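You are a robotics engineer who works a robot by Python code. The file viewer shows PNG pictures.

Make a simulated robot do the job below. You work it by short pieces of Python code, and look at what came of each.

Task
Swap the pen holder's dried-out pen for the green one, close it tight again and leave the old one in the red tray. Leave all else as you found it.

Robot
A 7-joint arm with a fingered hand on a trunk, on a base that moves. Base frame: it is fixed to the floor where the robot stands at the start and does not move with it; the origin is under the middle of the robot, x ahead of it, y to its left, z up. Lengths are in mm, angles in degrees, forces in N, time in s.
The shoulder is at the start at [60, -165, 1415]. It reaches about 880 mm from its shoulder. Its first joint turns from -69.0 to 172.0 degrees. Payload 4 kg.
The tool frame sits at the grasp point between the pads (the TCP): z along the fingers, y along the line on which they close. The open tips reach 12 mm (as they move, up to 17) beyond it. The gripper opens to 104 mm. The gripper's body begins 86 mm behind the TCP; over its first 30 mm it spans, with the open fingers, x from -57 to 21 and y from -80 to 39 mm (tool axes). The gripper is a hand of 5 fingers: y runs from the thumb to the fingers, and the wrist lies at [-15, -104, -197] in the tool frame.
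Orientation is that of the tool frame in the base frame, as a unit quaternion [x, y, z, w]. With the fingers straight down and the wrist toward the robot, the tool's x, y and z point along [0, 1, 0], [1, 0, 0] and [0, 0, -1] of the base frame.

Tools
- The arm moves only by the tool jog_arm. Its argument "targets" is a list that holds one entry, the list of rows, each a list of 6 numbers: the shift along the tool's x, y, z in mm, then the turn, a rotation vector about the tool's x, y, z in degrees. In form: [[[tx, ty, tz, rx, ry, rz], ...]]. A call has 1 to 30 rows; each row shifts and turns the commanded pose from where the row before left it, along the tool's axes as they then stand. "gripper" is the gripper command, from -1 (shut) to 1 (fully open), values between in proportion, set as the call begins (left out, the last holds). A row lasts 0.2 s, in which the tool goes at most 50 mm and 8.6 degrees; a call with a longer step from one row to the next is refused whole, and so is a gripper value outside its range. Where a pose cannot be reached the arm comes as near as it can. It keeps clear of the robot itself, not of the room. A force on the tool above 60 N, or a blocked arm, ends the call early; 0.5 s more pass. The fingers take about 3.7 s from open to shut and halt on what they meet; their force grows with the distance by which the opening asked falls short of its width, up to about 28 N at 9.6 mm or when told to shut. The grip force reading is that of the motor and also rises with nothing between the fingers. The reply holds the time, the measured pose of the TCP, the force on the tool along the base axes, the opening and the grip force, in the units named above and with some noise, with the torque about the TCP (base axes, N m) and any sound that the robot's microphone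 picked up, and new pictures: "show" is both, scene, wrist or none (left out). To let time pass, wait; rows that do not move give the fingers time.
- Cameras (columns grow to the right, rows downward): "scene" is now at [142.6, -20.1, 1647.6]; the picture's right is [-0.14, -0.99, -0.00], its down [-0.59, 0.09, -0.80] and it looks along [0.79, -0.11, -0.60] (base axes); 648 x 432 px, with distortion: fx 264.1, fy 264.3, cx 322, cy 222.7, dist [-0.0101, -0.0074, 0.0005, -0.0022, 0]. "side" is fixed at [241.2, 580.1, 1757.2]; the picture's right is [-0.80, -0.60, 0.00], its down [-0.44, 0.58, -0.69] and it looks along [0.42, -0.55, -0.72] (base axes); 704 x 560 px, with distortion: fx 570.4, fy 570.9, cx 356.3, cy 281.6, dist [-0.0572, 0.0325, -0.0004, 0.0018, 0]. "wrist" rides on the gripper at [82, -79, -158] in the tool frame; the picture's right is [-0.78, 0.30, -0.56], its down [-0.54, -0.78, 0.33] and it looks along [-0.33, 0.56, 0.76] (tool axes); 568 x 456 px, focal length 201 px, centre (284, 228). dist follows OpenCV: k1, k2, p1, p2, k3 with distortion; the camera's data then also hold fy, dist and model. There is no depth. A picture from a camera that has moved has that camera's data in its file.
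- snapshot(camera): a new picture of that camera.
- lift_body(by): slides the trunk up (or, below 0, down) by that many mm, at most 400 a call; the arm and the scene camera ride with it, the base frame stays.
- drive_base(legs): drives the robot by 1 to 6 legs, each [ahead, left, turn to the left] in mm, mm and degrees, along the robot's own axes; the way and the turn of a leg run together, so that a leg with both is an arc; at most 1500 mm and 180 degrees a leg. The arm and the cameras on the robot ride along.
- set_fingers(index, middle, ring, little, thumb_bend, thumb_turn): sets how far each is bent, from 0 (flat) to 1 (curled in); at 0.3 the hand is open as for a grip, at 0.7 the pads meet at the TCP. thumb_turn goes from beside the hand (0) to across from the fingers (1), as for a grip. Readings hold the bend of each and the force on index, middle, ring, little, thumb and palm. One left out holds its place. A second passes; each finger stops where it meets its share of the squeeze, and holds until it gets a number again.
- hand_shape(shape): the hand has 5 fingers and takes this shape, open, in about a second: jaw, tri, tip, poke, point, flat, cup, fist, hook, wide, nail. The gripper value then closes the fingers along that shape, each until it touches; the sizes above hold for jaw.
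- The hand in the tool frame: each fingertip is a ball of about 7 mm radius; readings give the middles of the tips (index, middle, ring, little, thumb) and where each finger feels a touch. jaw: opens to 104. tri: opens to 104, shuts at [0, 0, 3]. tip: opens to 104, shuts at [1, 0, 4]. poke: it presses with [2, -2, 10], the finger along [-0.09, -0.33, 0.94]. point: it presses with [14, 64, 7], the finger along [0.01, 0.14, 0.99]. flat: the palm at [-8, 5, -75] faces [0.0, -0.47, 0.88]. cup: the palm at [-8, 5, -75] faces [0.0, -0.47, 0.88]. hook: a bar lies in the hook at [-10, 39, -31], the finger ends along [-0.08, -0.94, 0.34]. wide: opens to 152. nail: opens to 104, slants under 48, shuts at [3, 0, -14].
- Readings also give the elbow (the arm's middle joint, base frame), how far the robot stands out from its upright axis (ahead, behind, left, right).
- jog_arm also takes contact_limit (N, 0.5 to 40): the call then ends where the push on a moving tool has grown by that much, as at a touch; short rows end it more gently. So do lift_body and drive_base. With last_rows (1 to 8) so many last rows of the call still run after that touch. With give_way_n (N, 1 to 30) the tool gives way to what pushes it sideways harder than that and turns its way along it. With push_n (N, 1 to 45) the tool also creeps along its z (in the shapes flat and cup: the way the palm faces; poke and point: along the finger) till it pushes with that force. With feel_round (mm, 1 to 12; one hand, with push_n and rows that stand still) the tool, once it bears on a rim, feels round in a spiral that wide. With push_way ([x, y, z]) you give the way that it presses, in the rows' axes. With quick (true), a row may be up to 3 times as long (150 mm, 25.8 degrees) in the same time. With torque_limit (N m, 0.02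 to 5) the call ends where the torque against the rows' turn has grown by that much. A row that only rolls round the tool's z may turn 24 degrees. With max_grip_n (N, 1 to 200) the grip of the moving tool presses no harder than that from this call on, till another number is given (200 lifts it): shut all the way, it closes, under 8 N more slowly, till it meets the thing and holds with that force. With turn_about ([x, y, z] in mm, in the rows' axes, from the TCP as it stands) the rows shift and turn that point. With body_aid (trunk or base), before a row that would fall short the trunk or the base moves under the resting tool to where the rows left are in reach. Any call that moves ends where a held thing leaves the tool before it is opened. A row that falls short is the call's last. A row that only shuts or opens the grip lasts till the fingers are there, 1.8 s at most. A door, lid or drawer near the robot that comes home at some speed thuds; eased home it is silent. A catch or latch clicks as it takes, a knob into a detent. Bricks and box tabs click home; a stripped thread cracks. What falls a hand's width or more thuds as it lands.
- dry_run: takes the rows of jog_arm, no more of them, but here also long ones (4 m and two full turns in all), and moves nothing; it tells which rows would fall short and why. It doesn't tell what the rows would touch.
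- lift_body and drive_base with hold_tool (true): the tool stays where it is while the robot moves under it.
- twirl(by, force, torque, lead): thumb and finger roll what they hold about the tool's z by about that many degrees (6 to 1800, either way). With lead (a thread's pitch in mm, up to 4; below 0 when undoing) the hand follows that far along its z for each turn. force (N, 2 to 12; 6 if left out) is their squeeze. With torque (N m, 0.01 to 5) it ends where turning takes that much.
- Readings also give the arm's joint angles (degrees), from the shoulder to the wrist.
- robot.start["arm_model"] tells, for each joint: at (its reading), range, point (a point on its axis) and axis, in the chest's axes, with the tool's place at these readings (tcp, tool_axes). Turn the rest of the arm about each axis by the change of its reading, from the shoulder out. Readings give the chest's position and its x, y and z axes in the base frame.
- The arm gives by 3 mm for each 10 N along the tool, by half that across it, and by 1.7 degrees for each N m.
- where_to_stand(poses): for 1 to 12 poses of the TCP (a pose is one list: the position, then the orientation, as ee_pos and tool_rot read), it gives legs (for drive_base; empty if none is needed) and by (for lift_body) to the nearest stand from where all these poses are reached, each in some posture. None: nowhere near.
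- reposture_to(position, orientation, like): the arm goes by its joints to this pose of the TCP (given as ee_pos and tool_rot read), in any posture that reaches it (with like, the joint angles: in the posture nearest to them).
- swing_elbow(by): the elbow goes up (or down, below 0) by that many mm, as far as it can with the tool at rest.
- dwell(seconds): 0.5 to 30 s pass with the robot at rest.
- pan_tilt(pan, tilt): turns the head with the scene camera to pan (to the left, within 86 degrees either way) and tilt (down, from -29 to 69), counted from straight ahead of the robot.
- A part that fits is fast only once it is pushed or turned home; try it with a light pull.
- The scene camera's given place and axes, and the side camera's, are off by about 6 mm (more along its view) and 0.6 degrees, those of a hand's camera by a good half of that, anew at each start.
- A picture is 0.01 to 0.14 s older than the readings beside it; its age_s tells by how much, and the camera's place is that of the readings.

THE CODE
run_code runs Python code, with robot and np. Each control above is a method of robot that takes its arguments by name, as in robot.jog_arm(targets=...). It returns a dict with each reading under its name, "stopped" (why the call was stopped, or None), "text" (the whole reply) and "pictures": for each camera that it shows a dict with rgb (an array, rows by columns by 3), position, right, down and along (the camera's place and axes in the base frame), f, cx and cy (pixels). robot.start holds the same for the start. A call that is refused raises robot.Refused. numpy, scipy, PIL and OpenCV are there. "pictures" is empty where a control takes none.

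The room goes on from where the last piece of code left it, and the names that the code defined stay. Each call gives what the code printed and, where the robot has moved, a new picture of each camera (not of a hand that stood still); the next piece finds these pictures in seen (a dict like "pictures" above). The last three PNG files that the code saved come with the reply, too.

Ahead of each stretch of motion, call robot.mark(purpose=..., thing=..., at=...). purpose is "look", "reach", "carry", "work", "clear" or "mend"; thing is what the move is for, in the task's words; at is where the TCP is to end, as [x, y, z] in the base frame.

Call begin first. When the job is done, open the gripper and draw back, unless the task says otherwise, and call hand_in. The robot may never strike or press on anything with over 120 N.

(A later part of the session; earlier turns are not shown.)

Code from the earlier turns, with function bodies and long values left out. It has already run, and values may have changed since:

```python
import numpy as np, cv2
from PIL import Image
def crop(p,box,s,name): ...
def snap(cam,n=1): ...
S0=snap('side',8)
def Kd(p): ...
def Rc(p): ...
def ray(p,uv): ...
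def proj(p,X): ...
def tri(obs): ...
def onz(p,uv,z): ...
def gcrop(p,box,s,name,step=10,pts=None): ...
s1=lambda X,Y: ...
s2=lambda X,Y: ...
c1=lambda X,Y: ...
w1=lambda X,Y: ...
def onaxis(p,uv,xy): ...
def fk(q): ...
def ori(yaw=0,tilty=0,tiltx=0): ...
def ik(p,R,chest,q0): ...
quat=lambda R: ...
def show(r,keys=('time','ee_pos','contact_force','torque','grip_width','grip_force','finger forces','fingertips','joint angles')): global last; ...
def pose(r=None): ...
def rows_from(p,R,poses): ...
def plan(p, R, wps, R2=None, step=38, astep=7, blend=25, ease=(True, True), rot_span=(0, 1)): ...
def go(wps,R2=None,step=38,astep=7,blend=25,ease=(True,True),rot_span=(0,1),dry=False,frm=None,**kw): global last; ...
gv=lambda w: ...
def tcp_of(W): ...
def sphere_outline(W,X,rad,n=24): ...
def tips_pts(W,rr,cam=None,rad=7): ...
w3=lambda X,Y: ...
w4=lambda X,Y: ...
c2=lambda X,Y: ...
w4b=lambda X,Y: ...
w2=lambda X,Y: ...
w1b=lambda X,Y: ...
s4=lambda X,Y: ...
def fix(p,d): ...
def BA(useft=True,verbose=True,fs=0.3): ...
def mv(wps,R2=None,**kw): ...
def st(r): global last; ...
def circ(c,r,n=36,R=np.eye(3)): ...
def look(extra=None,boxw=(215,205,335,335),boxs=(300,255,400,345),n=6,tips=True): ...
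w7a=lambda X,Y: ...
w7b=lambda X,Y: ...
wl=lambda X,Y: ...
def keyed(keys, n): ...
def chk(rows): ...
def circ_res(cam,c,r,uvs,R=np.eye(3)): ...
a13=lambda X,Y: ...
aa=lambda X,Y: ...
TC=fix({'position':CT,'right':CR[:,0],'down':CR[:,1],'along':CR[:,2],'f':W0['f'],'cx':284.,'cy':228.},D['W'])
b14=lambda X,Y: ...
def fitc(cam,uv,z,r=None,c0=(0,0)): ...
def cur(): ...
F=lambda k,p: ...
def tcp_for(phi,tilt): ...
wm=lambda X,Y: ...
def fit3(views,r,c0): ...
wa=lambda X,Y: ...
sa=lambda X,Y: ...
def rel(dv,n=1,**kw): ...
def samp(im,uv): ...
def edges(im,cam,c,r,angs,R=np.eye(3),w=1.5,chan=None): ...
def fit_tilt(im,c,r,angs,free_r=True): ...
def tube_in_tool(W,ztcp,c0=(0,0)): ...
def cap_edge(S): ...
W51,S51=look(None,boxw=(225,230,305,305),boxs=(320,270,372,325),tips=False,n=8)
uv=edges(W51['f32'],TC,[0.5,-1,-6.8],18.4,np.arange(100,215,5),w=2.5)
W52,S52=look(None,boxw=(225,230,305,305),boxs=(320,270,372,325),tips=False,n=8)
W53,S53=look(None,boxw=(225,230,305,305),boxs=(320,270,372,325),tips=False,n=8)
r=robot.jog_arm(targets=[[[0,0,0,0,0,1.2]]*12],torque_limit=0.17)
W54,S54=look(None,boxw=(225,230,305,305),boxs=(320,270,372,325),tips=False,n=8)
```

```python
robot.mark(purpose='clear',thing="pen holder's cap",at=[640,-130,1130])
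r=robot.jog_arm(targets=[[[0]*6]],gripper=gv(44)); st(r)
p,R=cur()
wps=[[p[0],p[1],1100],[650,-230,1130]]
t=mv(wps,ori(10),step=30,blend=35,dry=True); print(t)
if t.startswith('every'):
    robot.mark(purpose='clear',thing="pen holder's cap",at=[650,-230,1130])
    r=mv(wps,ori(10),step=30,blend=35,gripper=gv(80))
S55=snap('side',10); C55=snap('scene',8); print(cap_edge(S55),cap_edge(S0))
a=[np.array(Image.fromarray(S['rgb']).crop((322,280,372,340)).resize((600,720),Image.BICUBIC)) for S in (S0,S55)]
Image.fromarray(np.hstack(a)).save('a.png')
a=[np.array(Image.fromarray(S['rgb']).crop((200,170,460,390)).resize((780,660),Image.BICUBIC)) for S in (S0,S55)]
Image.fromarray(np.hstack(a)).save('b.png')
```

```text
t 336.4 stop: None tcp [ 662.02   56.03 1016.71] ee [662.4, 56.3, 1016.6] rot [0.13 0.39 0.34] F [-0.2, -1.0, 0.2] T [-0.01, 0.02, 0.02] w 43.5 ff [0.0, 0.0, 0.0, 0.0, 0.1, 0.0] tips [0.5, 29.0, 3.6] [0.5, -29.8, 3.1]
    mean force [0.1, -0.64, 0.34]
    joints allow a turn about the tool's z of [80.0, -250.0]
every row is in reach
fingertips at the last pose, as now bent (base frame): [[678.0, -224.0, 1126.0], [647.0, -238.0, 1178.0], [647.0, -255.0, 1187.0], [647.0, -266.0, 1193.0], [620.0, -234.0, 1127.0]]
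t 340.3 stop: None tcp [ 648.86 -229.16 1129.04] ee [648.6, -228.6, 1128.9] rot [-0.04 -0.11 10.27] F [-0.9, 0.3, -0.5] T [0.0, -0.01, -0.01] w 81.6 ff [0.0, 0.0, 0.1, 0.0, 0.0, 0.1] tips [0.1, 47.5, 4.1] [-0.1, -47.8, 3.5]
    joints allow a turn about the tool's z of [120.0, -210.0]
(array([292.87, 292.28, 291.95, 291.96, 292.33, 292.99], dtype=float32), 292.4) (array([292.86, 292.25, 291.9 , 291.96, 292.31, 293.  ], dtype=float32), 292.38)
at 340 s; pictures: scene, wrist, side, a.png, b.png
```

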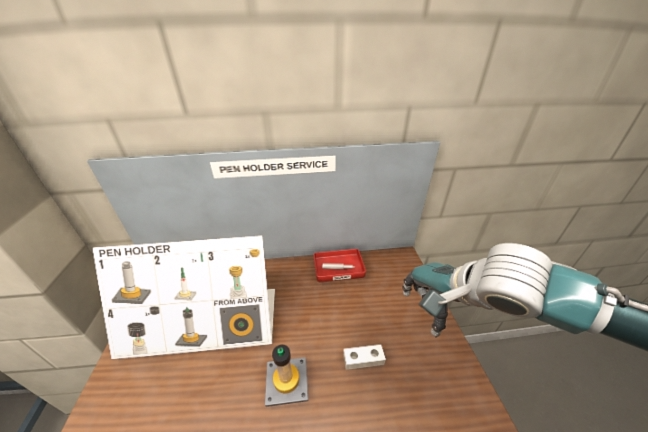

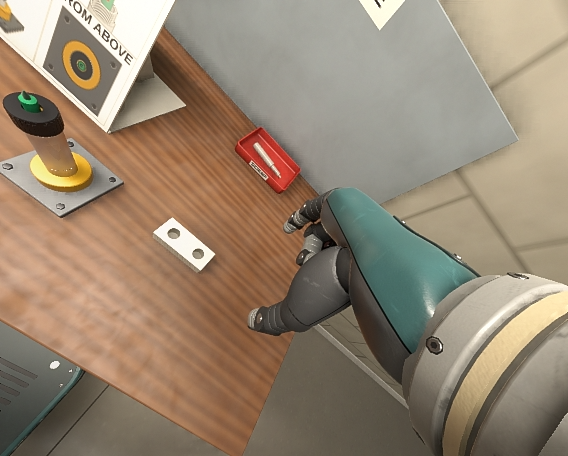

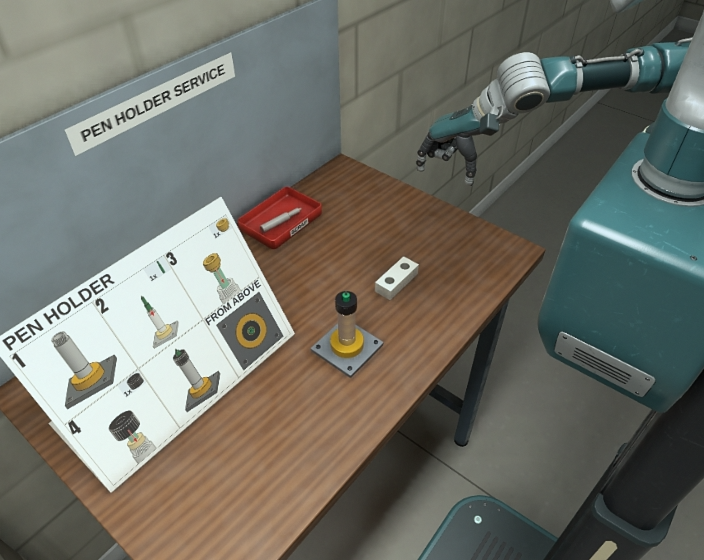

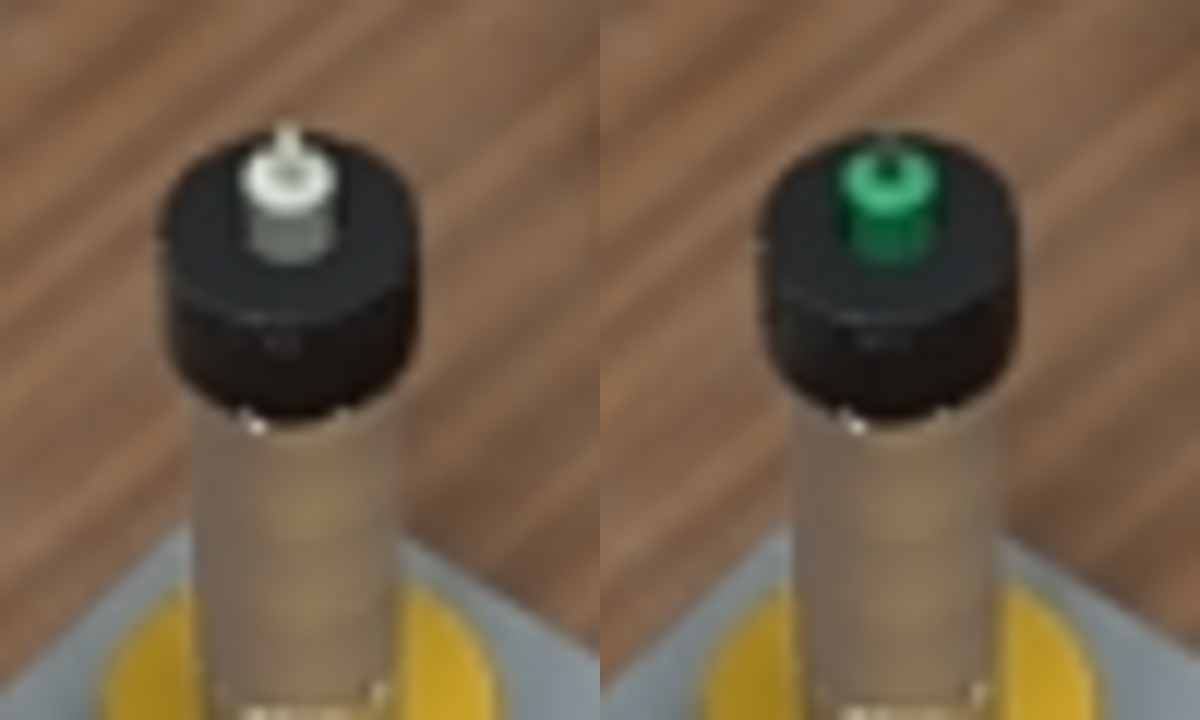

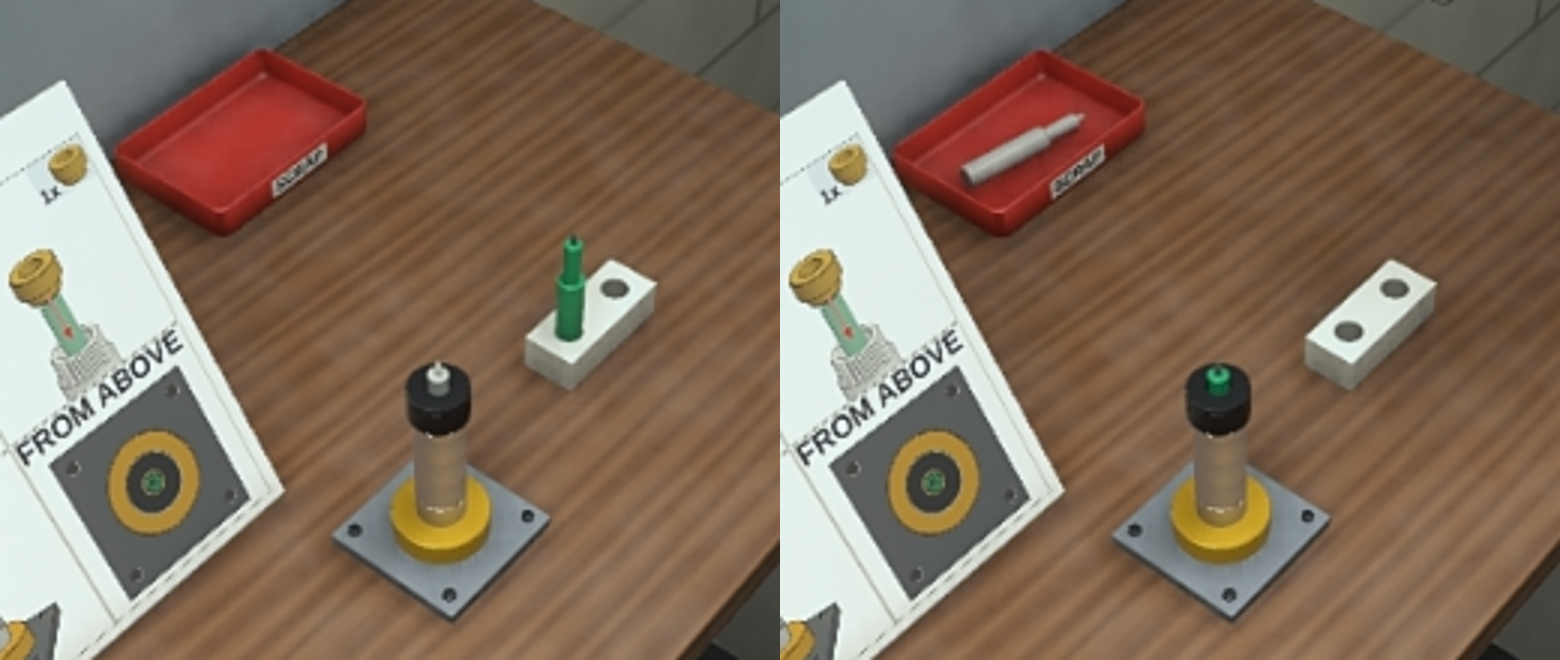

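Request:
hand_in()

```text
Handed in.
```

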